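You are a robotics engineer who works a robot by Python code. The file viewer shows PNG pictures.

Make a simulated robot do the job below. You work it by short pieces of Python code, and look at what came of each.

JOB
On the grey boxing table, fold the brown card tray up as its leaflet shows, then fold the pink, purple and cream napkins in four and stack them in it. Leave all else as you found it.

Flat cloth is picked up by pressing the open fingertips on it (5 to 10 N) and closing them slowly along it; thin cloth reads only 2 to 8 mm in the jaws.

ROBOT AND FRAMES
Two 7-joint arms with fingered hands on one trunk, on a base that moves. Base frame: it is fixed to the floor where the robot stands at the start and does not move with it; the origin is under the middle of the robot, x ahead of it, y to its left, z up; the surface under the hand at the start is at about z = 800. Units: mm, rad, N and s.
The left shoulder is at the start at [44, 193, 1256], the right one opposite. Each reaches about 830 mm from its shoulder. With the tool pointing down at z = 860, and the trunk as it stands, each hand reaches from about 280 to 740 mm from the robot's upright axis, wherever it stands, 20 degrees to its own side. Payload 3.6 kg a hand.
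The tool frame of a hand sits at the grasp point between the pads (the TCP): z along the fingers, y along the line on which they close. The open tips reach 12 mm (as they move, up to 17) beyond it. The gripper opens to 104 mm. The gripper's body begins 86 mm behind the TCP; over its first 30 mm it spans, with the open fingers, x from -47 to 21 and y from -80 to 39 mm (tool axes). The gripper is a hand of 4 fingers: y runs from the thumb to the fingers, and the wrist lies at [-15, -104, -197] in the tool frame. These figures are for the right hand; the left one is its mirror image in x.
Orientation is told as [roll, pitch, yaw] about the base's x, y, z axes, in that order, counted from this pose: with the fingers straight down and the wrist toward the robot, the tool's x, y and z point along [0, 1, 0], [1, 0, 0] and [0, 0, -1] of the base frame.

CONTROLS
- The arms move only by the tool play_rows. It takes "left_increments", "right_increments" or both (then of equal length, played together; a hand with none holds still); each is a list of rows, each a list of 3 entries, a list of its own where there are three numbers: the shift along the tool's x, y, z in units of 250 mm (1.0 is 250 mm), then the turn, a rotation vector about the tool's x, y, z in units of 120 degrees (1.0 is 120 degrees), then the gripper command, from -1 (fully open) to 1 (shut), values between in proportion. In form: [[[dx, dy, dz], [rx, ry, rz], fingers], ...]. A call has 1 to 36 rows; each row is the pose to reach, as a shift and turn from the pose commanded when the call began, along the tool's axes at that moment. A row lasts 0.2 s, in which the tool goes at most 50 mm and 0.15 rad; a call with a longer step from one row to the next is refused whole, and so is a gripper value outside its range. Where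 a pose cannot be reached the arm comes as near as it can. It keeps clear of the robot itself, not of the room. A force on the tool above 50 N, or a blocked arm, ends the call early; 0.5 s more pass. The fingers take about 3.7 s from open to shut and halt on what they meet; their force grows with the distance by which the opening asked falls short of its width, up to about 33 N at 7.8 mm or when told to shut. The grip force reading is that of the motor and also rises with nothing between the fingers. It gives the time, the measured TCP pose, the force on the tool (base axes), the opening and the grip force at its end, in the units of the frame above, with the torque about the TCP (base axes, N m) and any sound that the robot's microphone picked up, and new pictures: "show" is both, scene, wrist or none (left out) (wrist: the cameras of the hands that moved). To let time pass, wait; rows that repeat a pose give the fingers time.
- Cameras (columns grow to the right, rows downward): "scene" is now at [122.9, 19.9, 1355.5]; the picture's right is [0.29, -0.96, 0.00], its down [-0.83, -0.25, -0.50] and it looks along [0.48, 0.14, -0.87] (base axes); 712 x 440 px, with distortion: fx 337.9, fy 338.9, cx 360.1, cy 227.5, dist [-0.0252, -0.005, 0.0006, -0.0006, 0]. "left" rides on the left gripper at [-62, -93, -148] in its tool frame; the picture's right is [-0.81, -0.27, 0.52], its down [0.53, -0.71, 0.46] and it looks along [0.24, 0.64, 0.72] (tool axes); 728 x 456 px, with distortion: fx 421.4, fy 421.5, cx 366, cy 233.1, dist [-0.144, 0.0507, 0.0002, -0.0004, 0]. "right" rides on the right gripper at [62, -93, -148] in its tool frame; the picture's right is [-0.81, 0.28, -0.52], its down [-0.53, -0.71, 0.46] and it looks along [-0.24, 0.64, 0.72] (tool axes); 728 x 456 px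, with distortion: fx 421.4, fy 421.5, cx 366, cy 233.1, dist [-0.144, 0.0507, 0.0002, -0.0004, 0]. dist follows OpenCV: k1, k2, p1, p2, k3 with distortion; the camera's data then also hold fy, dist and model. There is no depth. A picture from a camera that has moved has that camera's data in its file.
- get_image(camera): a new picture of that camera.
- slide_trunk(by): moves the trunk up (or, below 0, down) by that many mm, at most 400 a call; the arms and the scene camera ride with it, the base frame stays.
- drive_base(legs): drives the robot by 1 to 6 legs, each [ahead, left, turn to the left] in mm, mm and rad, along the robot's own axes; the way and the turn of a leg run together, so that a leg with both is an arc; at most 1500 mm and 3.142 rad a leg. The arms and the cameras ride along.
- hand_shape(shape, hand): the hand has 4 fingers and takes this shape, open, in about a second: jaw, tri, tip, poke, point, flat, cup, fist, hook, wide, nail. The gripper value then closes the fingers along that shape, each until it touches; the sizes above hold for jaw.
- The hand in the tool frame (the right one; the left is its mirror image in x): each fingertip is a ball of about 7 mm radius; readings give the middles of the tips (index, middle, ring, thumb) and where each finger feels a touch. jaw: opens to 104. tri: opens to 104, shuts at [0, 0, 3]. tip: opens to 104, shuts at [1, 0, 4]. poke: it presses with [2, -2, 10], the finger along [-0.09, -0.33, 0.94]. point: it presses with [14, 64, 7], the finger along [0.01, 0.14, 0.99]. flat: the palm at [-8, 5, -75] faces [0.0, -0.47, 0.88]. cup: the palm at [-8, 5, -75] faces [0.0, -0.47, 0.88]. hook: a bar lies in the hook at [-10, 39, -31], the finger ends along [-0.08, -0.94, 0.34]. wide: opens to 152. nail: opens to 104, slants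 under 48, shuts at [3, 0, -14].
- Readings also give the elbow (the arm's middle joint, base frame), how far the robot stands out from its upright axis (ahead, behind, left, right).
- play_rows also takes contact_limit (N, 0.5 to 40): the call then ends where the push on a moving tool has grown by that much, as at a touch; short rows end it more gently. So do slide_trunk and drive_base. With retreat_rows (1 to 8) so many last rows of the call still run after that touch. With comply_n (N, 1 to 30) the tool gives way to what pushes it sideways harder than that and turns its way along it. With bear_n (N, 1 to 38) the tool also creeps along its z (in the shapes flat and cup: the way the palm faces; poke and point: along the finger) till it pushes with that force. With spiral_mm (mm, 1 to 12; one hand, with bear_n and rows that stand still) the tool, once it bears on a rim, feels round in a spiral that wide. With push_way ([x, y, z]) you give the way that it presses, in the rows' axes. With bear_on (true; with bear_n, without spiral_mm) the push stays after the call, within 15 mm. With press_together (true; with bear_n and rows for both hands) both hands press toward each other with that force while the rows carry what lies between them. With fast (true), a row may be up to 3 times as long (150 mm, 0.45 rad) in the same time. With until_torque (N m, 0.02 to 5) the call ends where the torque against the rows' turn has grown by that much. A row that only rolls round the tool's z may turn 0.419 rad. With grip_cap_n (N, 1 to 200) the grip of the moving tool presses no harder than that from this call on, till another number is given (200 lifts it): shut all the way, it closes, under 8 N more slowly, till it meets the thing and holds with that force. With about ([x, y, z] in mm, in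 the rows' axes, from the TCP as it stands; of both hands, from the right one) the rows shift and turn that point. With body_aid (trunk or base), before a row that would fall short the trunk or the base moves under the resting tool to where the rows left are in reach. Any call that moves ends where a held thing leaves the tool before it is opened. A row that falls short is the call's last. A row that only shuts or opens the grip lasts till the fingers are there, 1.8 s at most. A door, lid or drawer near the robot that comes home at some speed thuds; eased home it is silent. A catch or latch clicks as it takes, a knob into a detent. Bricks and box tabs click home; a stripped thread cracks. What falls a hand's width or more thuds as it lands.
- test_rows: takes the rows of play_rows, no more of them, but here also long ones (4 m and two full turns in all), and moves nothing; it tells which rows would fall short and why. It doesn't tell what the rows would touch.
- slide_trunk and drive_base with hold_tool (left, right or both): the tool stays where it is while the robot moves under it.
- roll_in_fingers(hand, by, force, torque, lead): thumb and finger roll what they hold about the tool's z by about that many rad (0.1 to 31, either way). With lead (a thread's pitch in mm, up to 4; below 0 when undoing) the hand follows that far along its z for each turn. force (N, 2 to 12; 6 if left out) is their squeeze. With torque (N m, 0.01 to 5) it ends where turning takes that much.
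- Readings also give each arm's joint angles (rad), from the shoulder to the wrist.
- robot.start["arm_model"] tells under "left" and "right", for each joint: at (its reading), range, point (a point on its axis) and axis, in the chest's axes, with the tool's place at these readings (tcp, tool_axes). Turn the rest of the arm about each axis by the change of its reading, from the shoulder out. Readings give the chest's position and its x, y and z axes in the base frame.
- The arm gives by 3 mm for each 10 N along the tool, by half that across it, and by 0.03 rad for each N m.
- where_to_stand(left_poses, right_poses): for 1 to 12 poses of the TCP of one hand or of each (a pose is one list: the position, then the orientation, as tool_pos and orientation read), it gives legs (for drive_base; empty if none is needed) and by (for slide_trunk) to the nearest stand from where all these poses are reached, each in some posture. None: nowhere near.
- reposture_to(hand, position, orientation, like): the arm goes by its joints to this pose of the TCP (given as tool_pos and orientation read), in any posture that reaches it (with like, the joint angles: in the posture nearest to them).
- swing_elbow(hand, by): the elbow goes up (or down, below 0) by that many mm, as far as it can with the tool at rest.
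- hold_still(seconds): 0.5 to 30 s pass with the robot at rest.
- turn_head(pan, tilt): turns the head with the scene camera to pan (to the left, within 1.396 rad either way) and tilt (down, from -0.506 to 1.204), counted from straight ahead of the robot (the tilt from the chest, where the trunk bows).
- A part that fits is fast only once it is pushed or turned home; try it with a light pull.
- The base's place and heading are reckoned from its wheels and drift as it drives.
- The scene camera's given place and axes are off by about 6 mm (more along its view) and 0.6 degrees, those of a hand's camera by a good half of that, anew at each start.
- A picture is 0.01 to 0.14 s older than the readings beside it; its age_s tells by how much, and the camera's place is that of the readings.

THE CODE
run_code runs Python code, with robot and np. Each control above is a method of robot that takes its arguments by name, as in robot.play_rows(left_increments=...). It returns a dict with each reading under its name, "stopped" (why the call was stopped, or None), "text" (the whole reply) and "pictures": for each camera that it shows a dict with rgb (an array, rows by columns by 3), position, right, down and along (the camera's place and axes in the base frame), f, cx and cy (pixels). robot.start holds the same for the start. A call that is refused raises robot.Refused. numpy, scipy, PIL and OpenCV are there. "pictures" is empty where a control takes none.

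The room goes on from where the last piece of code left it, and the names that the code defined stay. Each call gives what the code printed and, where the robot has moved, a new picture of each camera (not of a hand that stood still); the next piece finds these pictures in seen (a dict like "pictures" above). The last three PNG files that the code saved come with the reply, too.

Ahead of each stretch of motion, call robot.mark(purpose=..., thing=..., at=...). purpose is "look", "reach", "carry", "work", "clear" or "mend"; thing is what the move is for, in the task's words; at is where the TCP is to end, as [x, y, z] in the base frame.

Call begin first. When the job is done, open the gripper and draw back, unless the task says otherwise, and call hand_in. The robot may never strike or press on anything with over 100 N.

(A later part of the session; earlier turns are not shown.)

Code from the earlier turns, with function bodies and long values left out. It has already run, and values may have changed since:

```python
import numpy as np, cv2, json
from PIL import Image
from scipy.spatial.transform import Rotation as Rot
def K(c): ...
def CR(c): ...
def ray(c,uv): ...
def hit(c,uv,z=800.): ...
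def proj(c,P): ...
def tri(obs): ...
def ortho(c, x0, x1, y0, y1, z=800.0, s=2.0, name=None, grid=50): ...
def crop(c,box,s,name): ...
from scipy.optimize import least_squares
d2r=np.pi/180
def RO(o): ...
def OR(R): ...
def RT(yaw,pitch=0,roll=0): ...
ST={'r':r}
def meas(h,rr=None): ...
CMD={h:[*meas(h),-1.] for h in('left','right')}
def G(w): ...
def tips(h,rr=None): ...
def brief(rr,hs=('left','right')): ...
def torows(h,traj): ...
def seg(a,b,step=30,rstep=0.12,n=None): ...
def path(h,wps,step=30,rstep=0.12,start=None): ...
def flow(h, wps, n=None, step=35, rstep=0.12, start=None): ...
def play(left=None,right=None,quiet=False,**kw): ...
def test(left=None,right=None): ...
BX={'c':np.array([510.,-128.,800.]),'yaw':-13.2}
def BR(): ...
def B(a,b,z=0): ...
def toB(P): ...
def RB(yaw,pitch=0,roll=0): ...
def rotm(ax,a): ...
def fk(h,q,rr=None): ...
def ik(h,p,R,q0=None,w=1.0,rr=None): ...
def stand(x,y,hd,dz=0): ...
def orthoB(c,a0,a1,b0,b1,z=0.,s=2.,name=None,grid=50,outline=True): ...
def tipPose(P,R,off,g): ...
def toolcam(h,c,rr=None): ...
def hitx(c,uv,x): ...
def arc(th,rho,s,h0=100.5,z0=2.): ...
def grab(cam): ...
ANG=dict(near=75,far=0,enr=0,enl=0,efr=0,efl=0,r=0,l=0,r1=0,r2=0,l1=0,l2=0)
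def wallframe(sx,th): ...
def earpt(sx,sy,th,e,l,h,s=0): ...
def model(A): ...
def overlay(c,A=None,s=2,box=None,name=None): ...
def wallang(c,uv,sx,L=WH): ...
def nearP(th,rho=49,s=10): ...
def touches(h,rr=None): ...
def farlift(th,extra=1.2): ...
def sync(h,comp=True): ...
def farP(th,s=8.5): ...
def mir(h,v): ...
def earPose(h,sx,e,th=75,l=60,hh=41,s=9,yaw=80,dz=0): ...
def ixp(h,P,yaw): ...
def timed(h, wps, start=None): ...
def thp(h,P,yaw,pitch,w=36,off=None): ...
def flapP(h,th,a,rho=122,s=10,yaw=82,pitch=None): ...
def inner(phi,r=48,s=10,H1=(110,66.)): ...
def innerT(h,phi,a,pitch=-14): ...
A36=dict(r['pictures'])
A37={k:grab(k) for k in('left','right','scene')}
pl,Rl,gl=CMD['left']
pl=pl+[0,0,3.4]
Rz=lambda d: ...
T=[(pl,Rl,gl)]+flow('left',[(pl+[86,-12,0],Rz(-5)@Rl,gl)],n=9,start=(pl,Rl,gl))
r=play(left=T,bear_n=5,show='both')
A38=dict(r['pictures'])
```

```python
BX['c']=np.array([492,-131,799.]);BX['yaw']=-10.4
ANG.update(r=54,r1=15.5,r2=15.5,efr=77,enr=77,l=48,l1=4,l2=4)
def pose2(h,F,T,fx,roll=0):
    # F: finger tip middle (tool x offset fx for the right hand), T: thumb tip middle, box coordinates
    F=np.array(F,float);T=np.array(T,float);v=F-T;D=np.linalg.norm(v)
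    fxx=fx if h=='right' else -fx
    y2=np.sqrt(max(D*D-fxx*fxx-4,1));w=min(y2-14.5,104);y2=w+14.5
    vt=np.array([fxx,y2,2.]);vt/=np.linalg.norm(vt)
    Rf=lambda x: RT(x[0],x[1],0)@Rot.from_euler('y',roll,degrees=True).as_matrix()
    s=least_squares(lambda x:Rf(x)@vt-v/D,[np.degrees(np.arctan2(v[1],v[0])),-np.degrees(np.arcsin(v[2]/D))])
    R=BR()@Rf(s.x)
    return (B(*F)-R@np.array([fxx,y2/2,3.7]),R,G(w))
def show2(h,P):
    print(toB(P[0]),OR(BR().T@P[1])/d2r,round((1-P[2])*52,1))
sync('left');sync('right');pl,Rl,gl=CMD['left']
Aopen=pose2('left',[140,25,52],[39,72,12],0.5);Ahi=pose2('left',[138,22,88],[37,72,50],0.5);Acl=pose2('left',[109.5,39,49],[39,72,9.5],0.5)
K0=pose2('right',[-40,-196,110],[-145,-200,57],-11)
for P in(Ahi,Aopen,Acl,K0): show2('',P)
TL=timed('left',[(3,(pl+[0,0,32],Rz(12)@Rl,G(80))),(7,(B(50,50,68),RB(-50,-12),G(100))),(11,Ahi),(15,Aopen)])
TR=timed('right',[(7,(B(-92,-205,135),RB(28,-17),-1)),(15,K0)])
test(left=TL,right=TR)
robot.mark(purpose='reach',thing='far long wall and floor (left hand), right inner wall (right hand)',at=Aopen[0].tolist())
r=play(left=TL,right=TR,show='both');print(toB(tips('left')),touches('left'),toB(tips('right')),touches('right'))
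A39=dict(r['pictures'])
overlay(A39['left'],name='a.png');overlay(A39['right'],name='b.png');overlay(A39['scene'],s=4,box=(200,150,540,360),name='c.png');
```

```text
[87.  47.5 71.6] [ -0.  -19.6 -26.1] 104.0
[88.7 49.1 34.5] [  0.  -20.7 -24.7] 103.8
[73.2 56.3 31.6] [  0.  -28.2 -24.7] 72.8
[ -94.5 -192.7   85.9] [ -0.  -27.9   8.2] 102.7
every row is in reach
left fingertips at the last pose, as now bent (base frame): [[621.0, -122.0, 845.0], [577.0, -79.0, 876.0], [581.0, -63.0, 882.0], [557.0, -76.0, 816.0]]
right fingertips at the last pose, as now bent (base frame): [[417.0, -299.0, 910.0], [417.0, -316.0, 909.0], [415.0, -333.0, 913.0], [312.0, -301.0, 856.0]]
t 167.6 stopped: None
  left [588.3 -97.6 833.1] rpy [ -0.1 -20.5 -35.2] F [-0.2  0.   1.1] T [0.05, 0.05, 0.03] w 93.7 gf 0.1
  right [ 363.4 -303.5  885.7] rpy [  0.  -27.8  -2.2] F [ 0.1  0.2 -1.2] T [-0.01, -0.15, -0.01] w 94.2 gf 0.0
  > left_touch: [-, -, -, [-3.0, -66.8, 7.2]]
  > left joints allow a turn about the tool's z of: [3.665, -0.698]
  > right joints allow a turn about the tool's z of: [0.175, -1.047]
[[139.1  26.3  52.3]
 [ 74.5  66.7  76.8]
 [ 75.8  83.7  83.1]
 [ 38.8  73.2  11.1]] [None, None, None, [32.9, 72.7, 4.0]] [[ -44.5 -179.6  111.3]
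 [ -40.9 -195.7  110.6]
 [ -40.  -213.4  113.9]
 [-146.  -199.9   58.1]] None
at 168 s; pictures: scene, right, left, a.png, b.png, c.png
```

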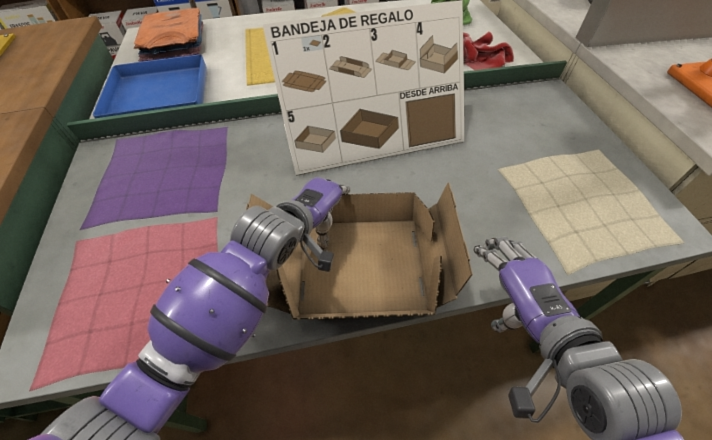

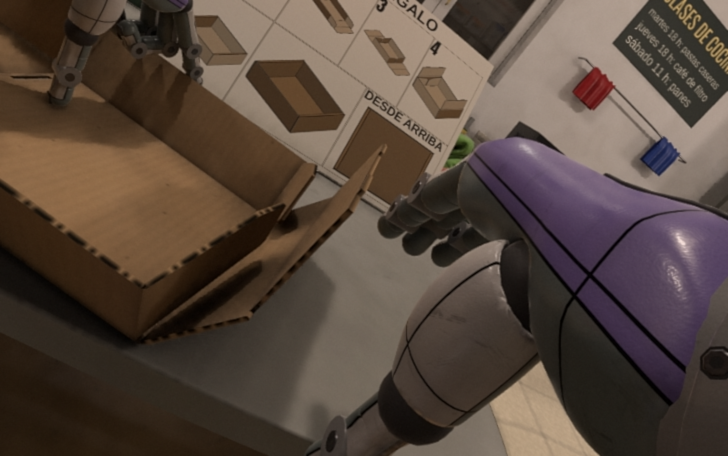

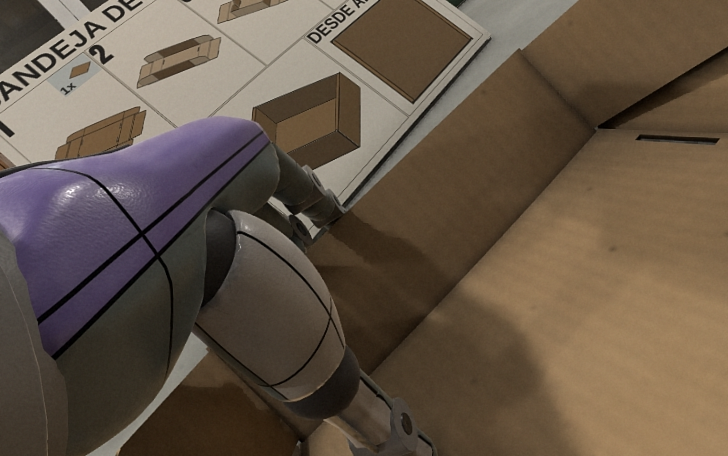

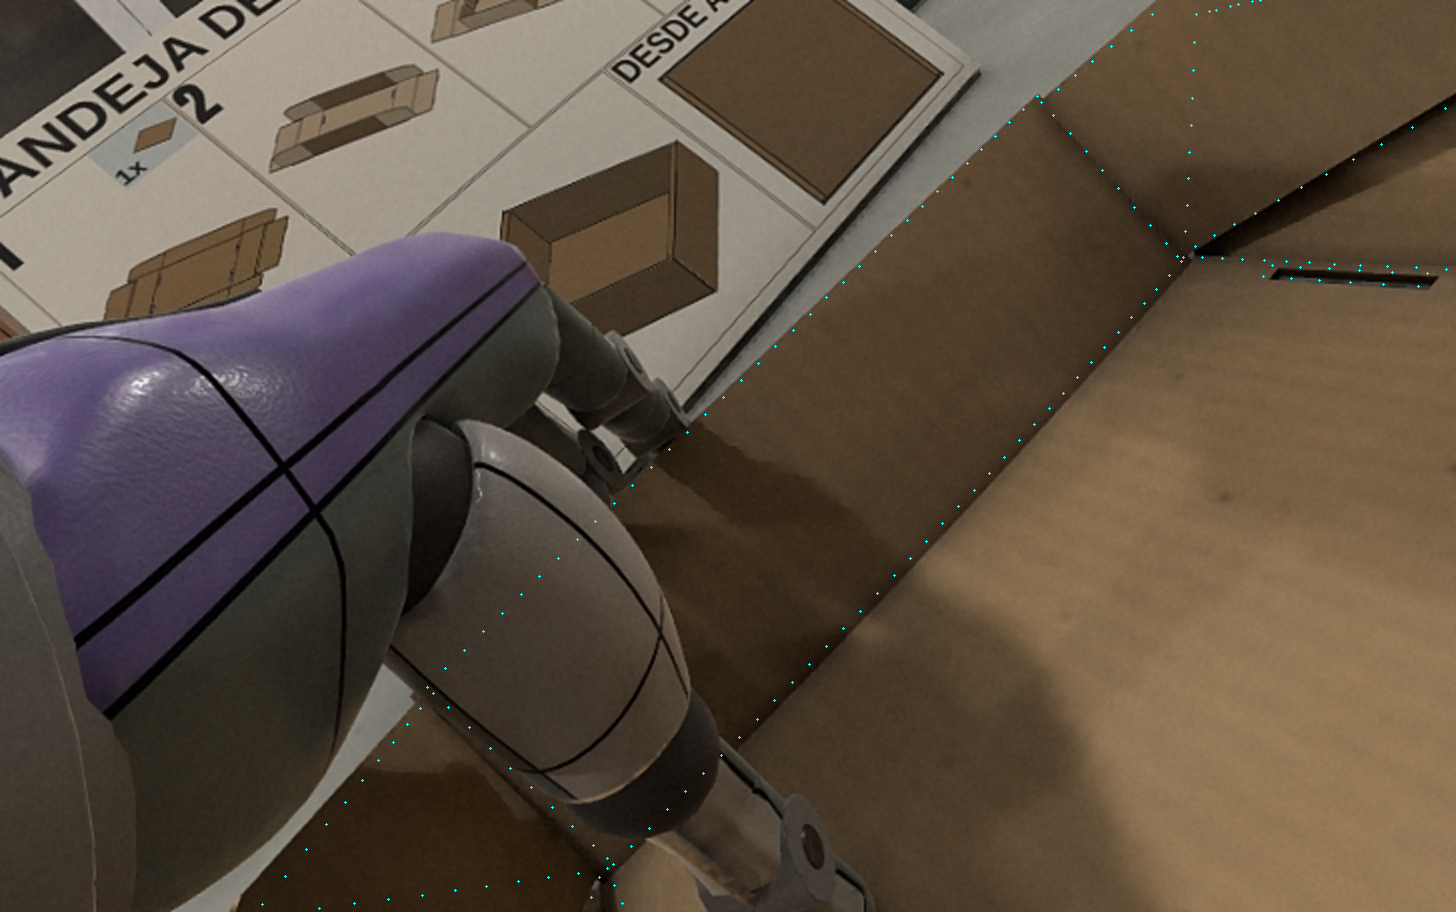

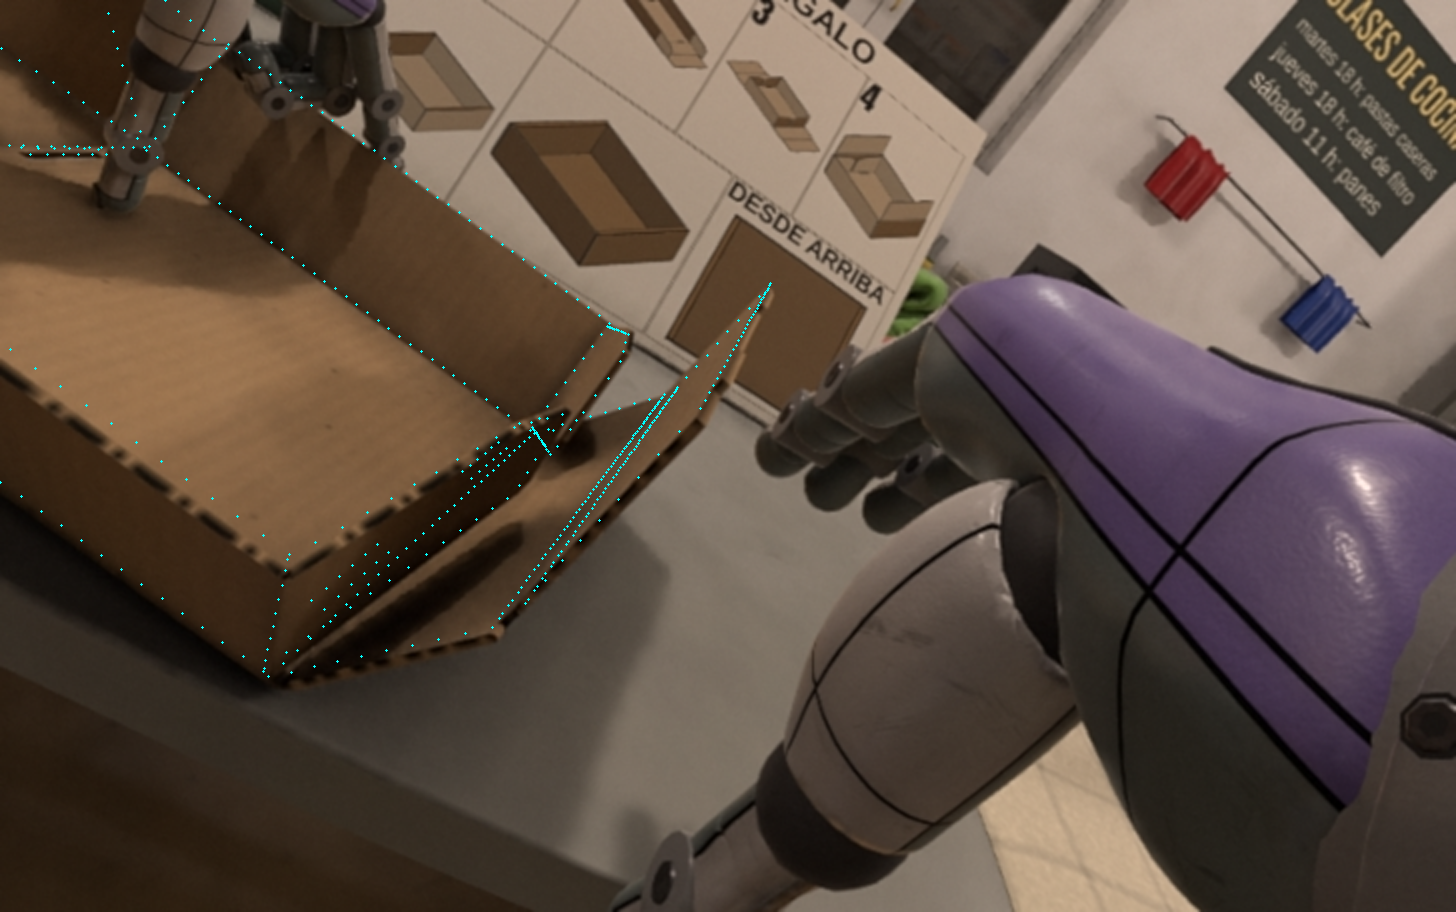

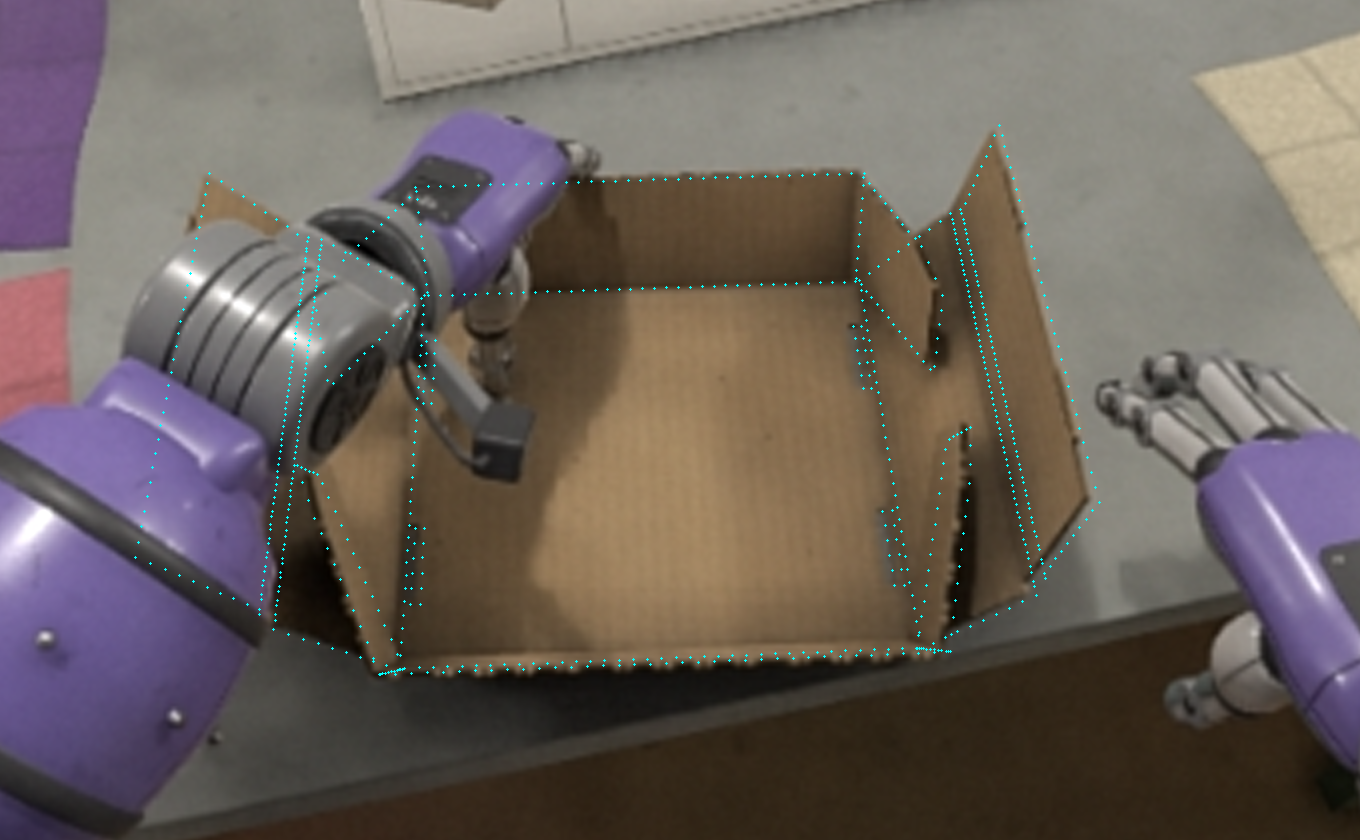

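```python
def downway(h): return list(map(float,CMD[h][1].T@np.array([0,0,-1.])))
robot.mark(purpose='work',thing='far long wall, held upright',at=Acl[0].tolist())
r=play(left=[tuple(CMD['left'])]*3,bear_n=10,push_way=downway('left'))
dz=CMD['left'][0][2]-Aopen[0][2];print('dz',dz,toB(tips('left')))
T=[]
for t in np.linspace(0,1,8)[1:]:
    P=pose2('left',np.array([140,25,52])*(1-t)+np.array([109.5,39,52])*t,[39,72,12],0.5);T.append((P[0]+[0,0,dz],P[1],P[2]))
r=play(left=T+[T[-1]]*2,bear_n=11,bear_on=True,push_way=downway('left'),show='both');print(toB(tips('left')),touches('left'))
A40=dict(r['pictures']);A40['right']=grab('right')
ANG.update(far=88,efr=85,efl=85)
overlay(A40['left'],name='a.png');overlay(A40['right'],name='b.png');overlay(A40['scene'],s=4,box=(200,150,540,360),name='c.png');
```

```text
t 170.1 stopped: None
  left [588.3 -98.  832.7] rpy [  0.  -20.4 -35.2] F [-1.3  0.7  9.7] T [0.34, 0.49, 0.04] w 90.2 gf 0.1
  > left_mean force: [-0.56, 0.17, 7.5]
  > left_touch: [-, -, -, [-3.9, -67.0, 7.0]]
  > right_mean force: [0.24, 0.14, -1.18]
  > left joints allow a turn about the tool's z of: [3.665, -0.524]
dz -3.6304554477015927 [[139.2  25.9  51.8]
 [ 74.6  66.2  76.5]
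 [ 75.9  83.2  82.8]
 [ 37.4  73.3  13.2]]
t 172.4 stopped: None
  left [574.6 -90.6 834.8] rpy [  0.1 -28.4 -35.2] F [ 2.2 -2.7 11. ] T [0.12, 0.1, -0.06] w 89.1 gf 5.0
  > left_mean force: [2.03, -3.04, 11.73]
  > left_still pressing with: 11
  > left_touch: [[-2.7, 45.0, -6.5], -, -, [-4.5, -42.7, 13.6]]
  > right_mean force: [0.21, 0.33, -1.01]
  > left joints allow a turn about the tool's z of: [0.698, -0.349]
[[119.   32.9  58. ]
 [ 53.6  73.5  77.8]
 [ 53.4  91.8  82.9]
 [ 45.9  67.4  12.8]] [[105.9, 36.9, 62.9], None, None, [43.9, 63.6, 3.5]]
at 173 s; pictures: scene, left, a.png, b.png, c.png
```

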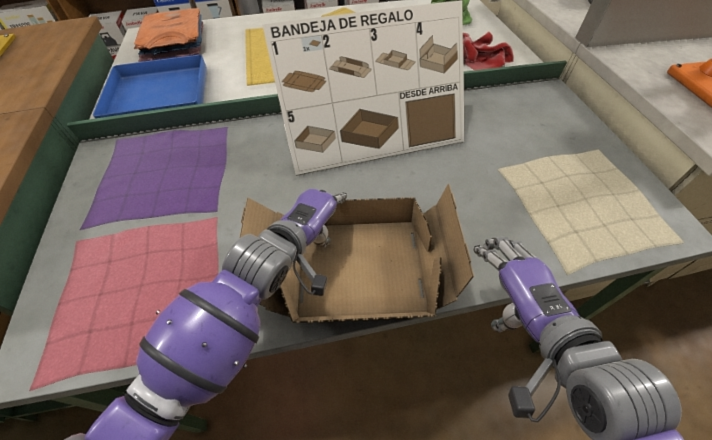

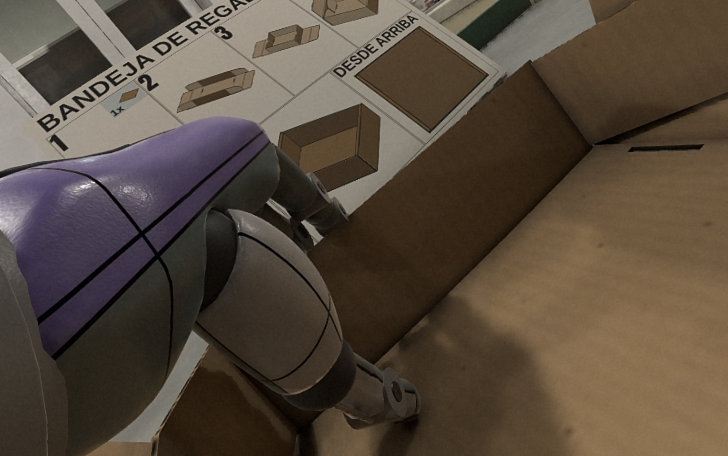

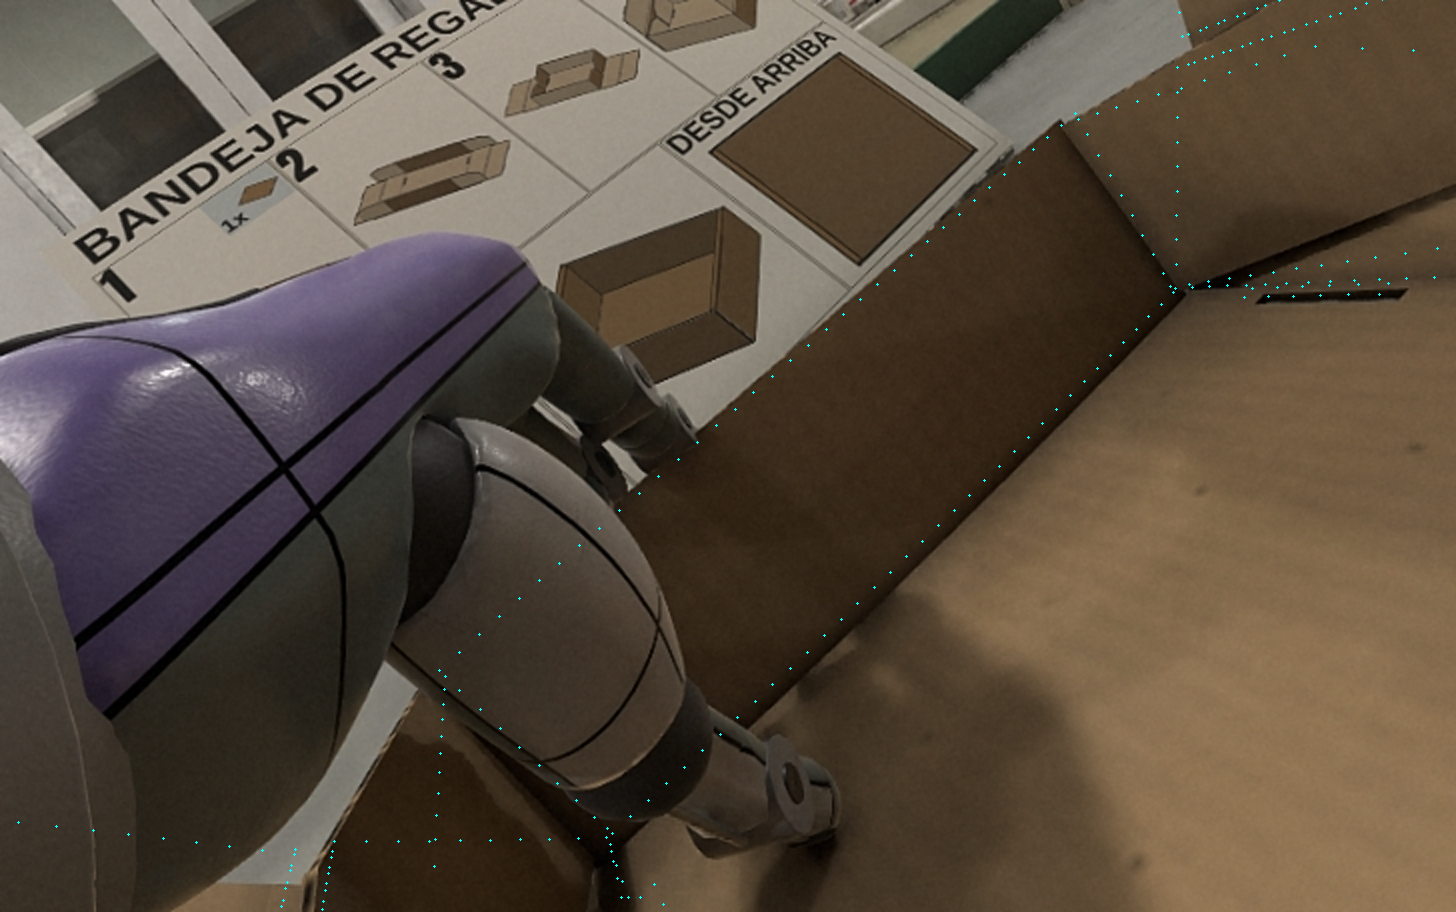

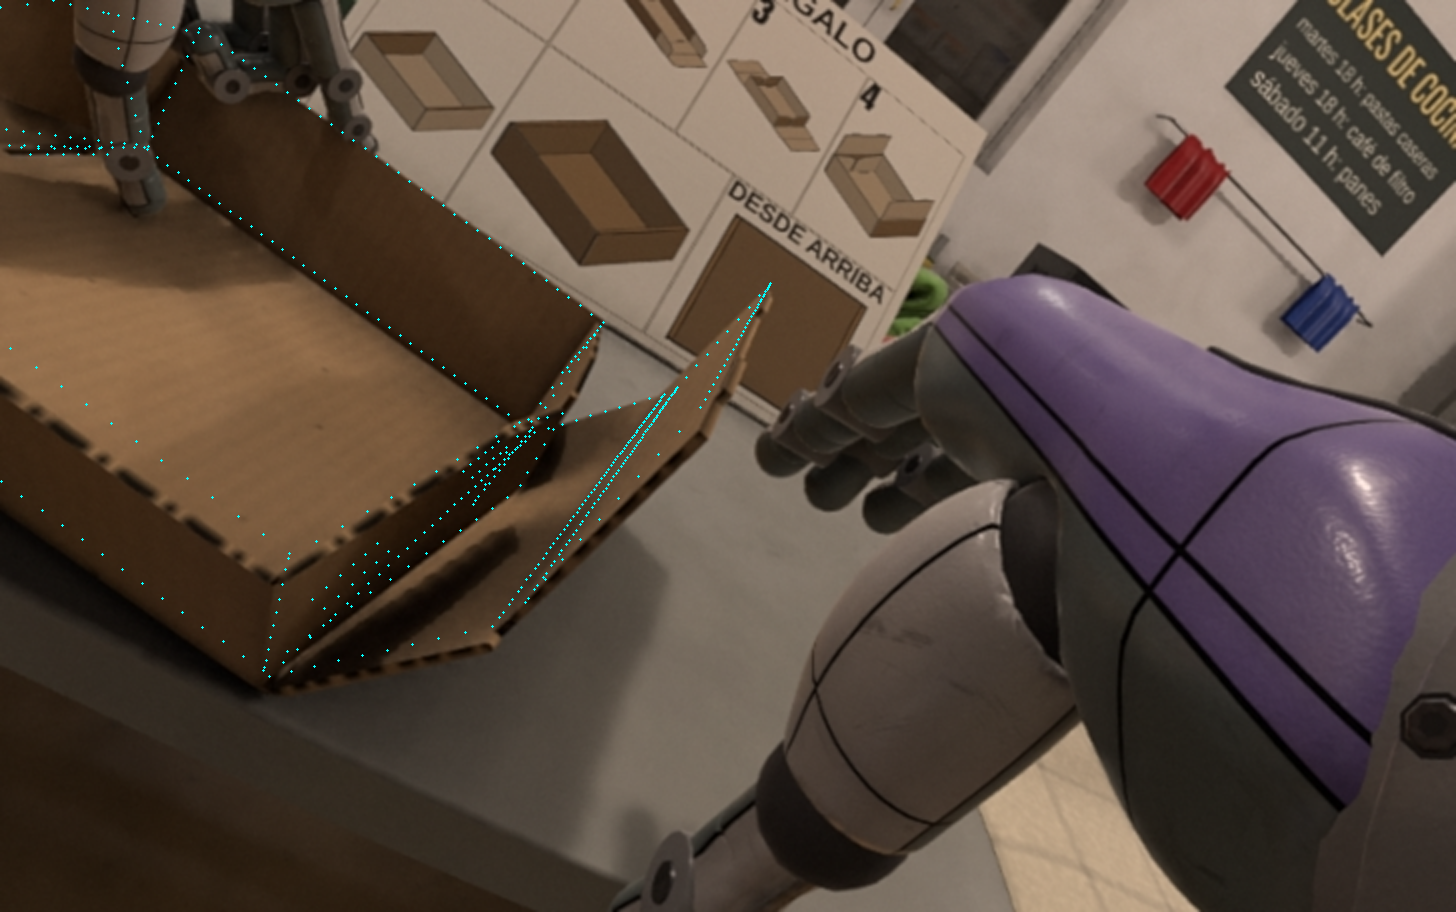

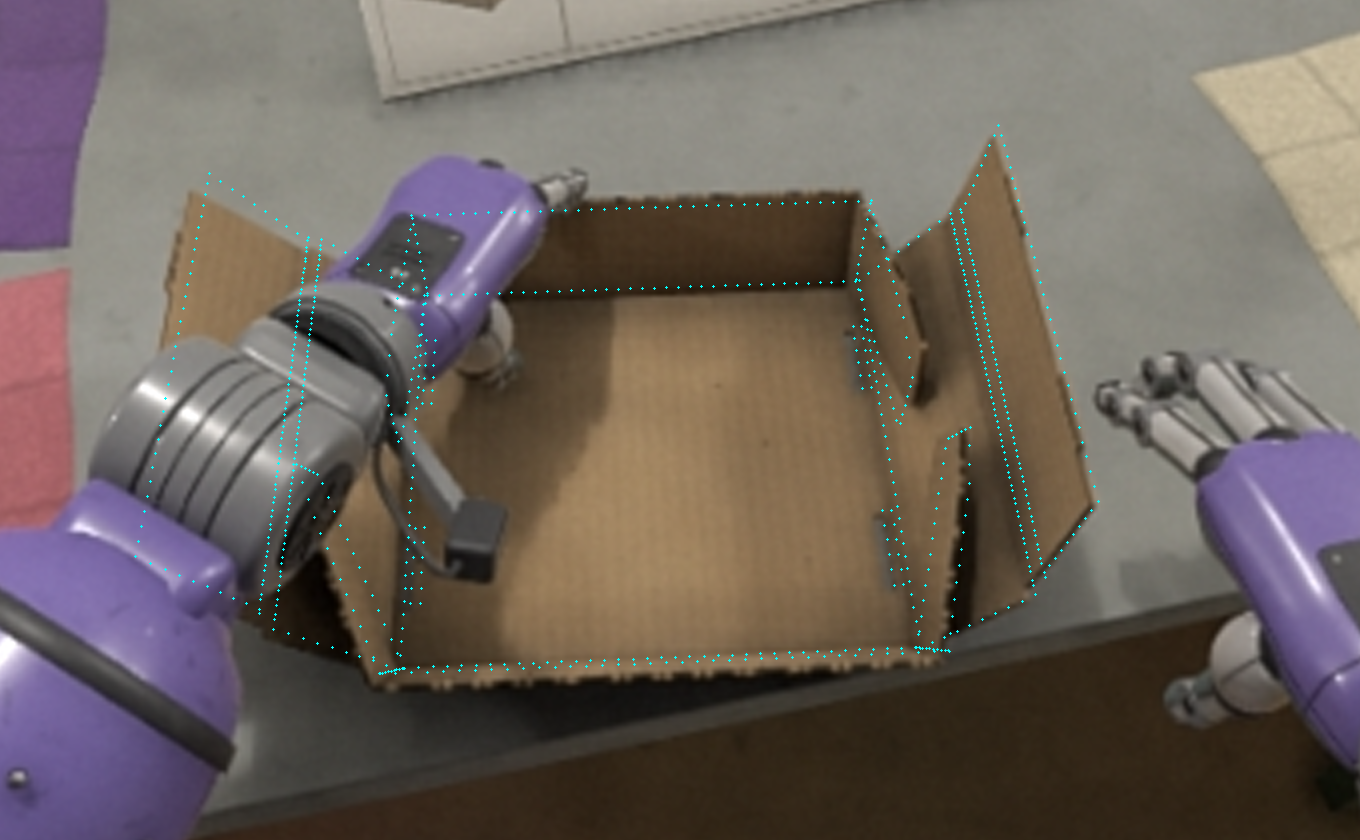

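```python
BX['c']=B(-3,2,0);ANG.update(far=83,l=44)
sync('right',False)
def KR(M,T,roll=0): return pose2('right',[M[0],-M[1],M[2]],[T[0],-T[1],T[2]],-11,roll)
K1=KR((-40,140,119),(-142,143,60));K2=KR((-40,99,112),(-140,100,52));K3=KR((-40,90,105),(-126,95,49));K4=KR((-40,86,101),(-109.5,93,48))
for P in(K1,K2,K3,K4): show2('',P)
TR=timed('right',[(4,K1),(8,K2),(12,K3),(16,K4),(17,K4)])
test(right=TR)
robot.mark(purpose='work',thing='right inner wall and near long wall of the card tray',at=K4[0].tolist())
r=play(right=TR,show='both');print(toB(tips('right')),touches('right'),touches('left'))
A41=dict(r['pictures']);A41['left']=grab('left')
ANG.update(near=88,r=90,r1=30,r2=30,enr=90,efr=90)
overlay(A41['left'],name='a.png');overlay(A41['right'],name='b.png');crop(A41['scene'],(220,150,500,380),5,'c.png')
```

```text
[ -93.1 -136.2   91.8] [  0.  -31.2   7.9] 102.8
[-92.1 -94.2  84.3] [  0.  -32.1   6.9] 101.6
[-85.5 -87.4  79.2] [  0.  -34.4  10.7] 87.6
[-77.8 -84.6  76.6] [  0.  -38.9  14.8] 72.5
every row is in reach
right fingertips at the last pose, as now bent (base frame): [[445.0, -188.0, 909.0], [447.0, -205.0, 909.0], [446.0, -222.0, 912.0], [353.0, -201.0, 836.0]]
t 179.6 stopped: None
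  right [ 397.5 -196.3  889.1] rpy [  0.  -39.6   4.6] F [-4.3 -0.9 28.6] T [0.19, 0.46, 0.07] w 67.0 gf 0.0
  > left_still pressing with: 11
  > left_touch: [[-2.1, 44.6, -8.0], -, -, [-3.3, -42.9, 12.9]]
  > right_touch: [[7.4, 46.4, 8.0], -, -, [5.5, -27.9, 11.3]]
  > right joints allow a turn about the tool's z of: [0.175, -5.061]
[[ -40.5  -67.3  119.6]
 [ -41.1  -84.9  114.3]
 [ -39.8 -100.2  117.8]
 [ -96.6  -86.2   72.9]] [[-40.6, -65.6, 113.5], None, None, [-93.4, -81.7, 63.6]] [[108.0, 38.4, 64.7], None, None, [47.0, 64.9, 4.2]]
at 181 s; pictures: scene, right, left, a.png, b.png, c.png
```

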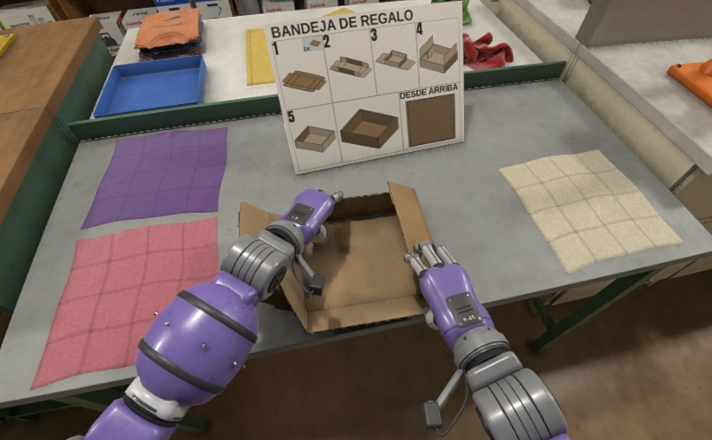

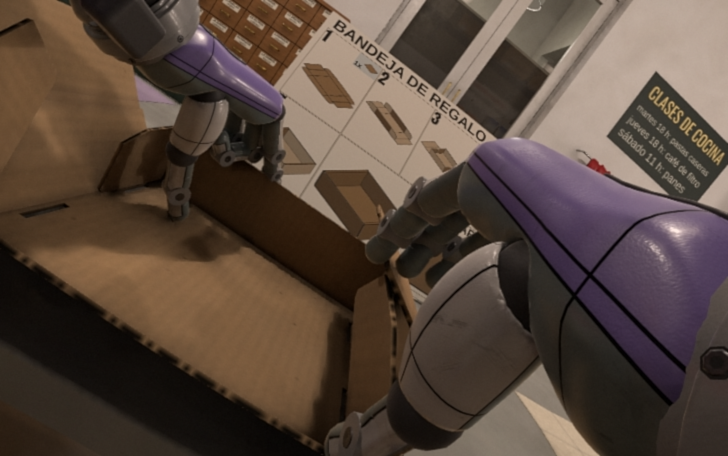

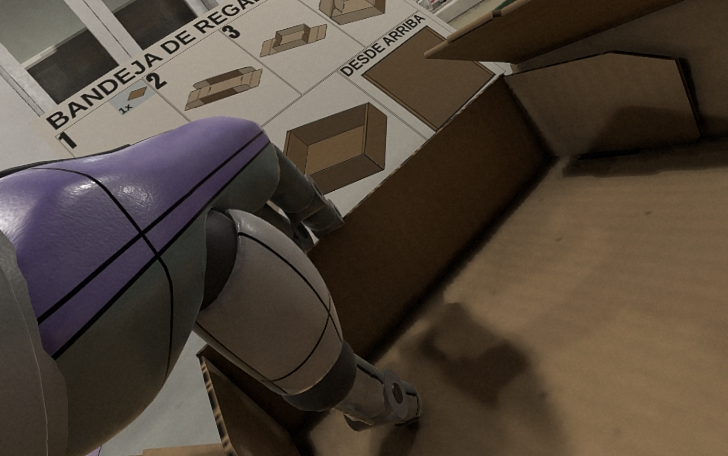

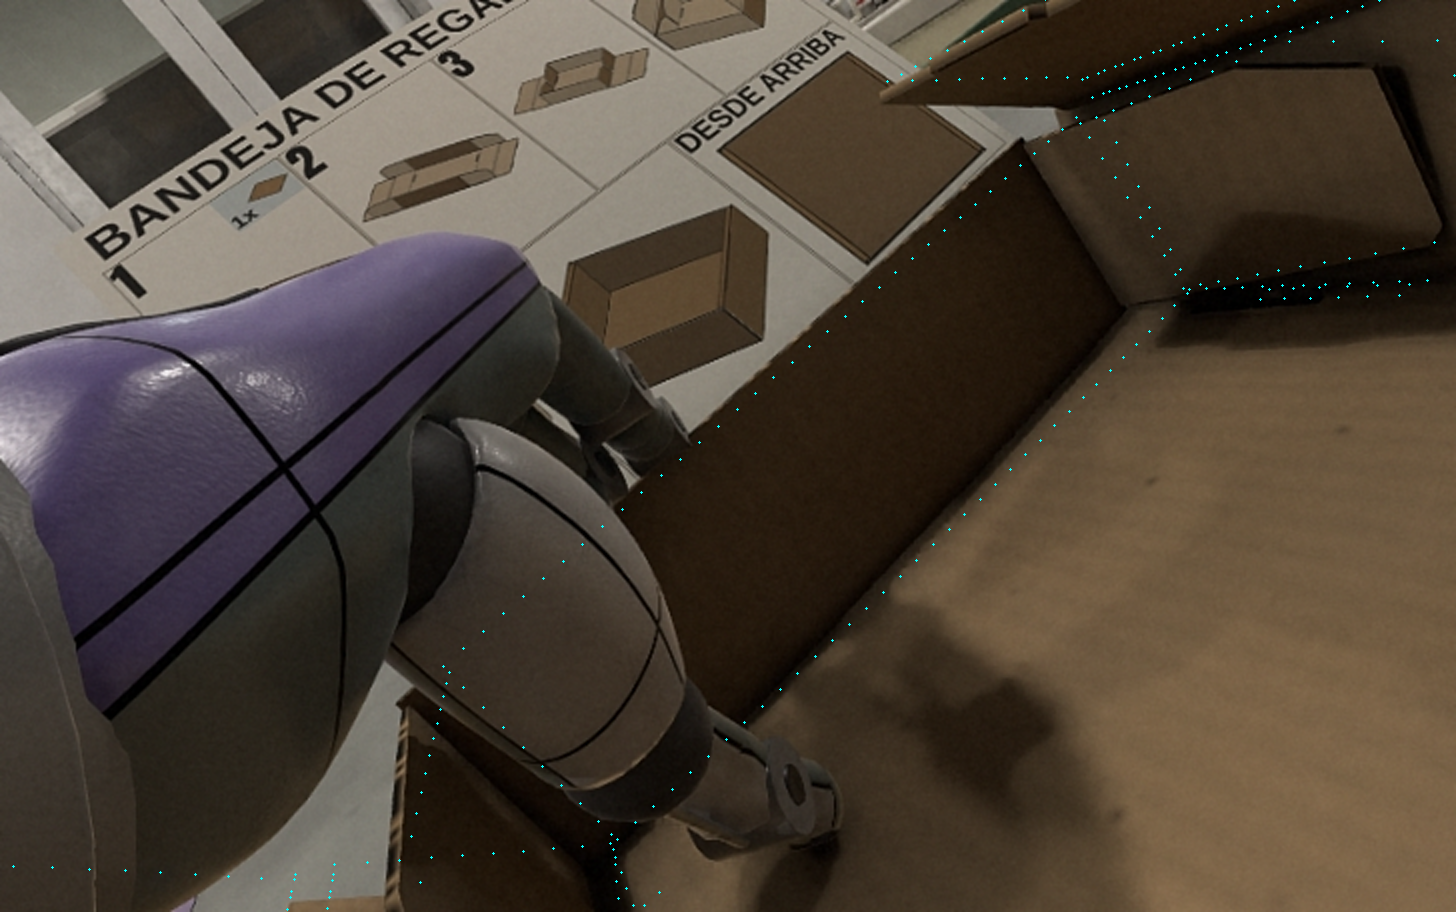

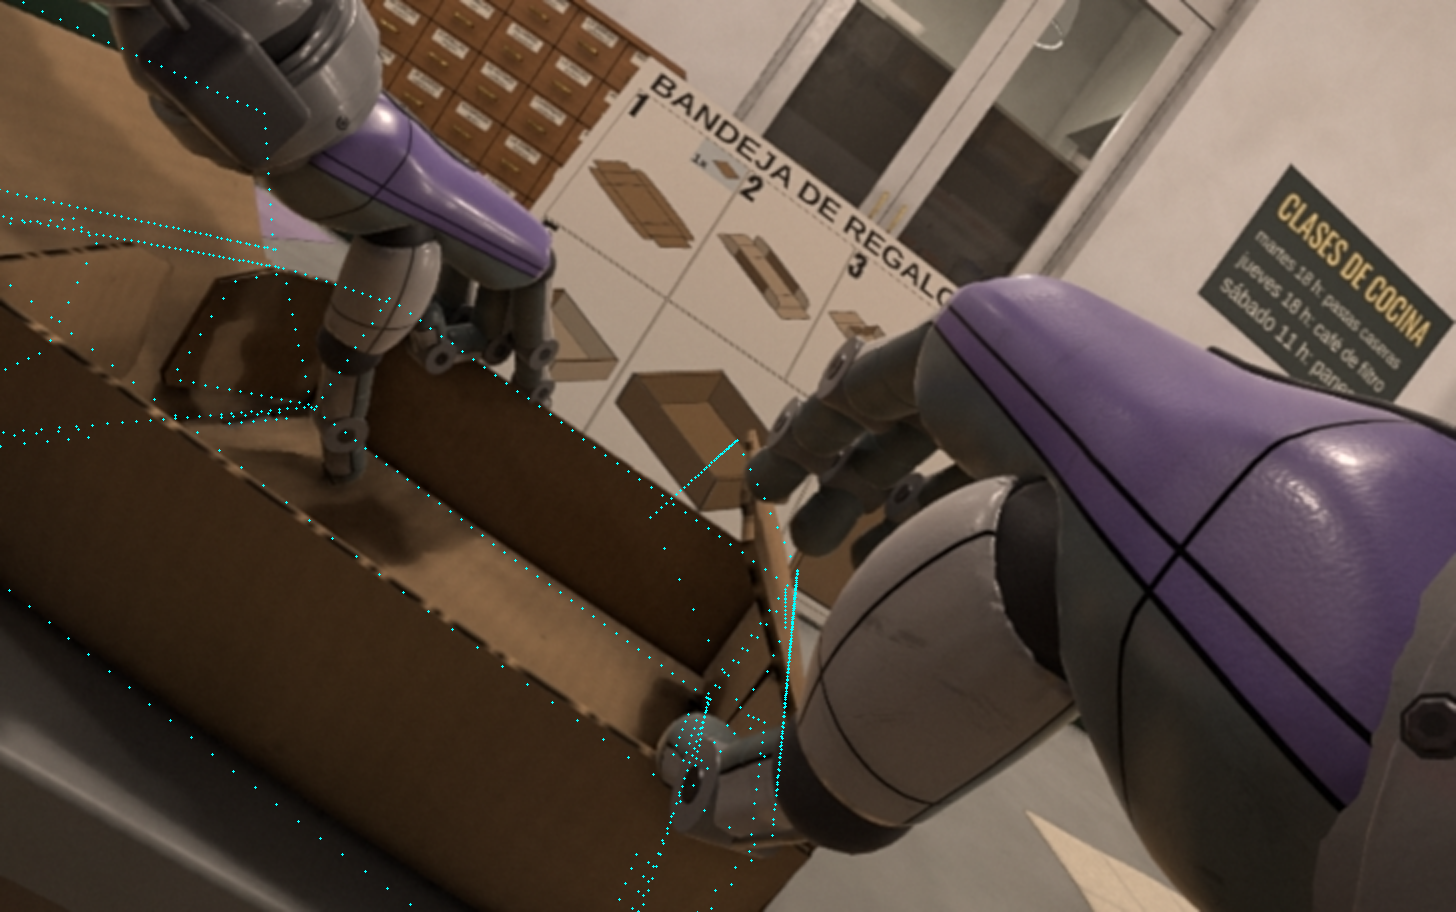

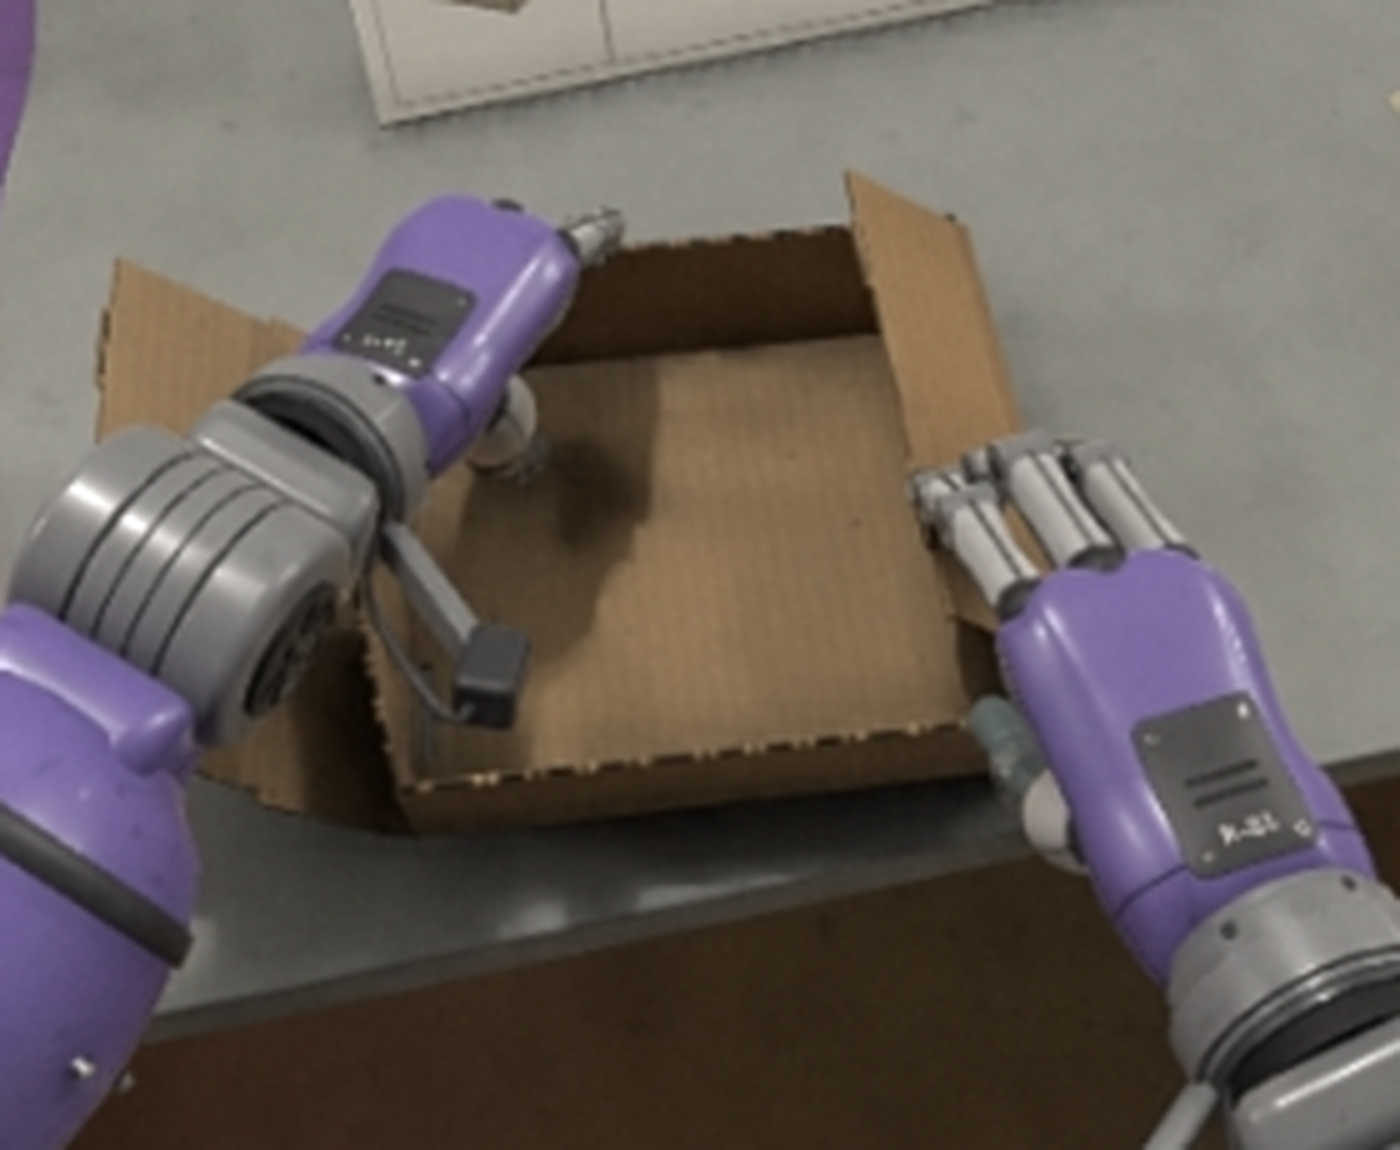

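```python
pm,Rm=meas('right');print(CMD['right'][0],pm,OR(CMD['right'][1])/d2r)
robot.mark(purpose='mend',thing='near long wall, easing the push on its top edge',at=(pm+[0,0,-2]).tolist())
p0,Rc,gc=CMD['right']
r=play(right=[(p0+[0,0,3],Rc,gc),(p0+[0,0,6],Rc,gc),(p0+[0,0,6],Rc,gc)],show='both');print(toB(tips('right')),touches('right'))
A42=dict(r['pictures']);A42['left']=grab('left')
Image.fromarray(np.vstack([A42['left']['rgb'],A42['right']['rgb']])).resize((1092,1368)).save('a.png')
P=hit(A42['left'],[[563,152.5],[450,280],[375,362]],801.7);print(P,toB(P))
P=hit(A42['right'],[[352,336],[190,228],[5,298],[200,440]],801.7);print(P,toB(P))
```

```text
[ 400.5 -196.   881.9] [ 397.5 -196.3  889.1] [ -0.5 -40.4   4.8]
t 182.3 stopped: stopped in row 2 (right hand): the held thing left the tool; the commanded pose is now the measured one
  right [ 396.6 -196.9  881.2] rpy [ -0.4 -39.3   4.7] F [-1.4 -0.5  1. ] T [0.02, -0.17, 0.07] w 75.3 gf 0.0
  > left_still pressing with: 11
  > left_touch: [[-0.3, 46.1, -7.7], -, -, [-3.9, -44.2, 13.1]]
  > right_touch: [[0.0, 46.1, 7.3], [-7.2, 45.7, 12.2], -, -]
  > right joints allow a turn about the tool's z of: [0.175, -5.061]
  > stopped in row 2 (right hand): the held thing left the tool; the commanded pose is now the measured one
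[[ -44.2  -68.5  108.6]
 [ -39.2  -84.7  108.5]
 [ -39.7 -101.5  110.4]
 [-111.   -92.6   52.5]] [[-40.0, -73.6, 105.8], [-35.5, -79.9, 101.7], None, None]
[[ 587.4 -251.4  801.7]
 [ 593.2 -137.7  801.7]
 [ 595.6  -79.   801.7]] [[ 118.6 -103.2    2.7]
 [ 103.7    9.7    2.7]
 [  95.5   67.9    2.7]]
[[ 565.2 -249.8  801.7]
 [ 574.2  -82.4  801.7]
 [ 387.   -65.1  801.7]
 [ 373.9 -166.9  801.7]] [[  96.4 -105.7    2.7]
 [  75.1   60.7    2.7]
 [-112.2   43.8    2.7]
 [-106.7  -58.7    2.7]]
at 182 s; pictures: scene, a.png
```

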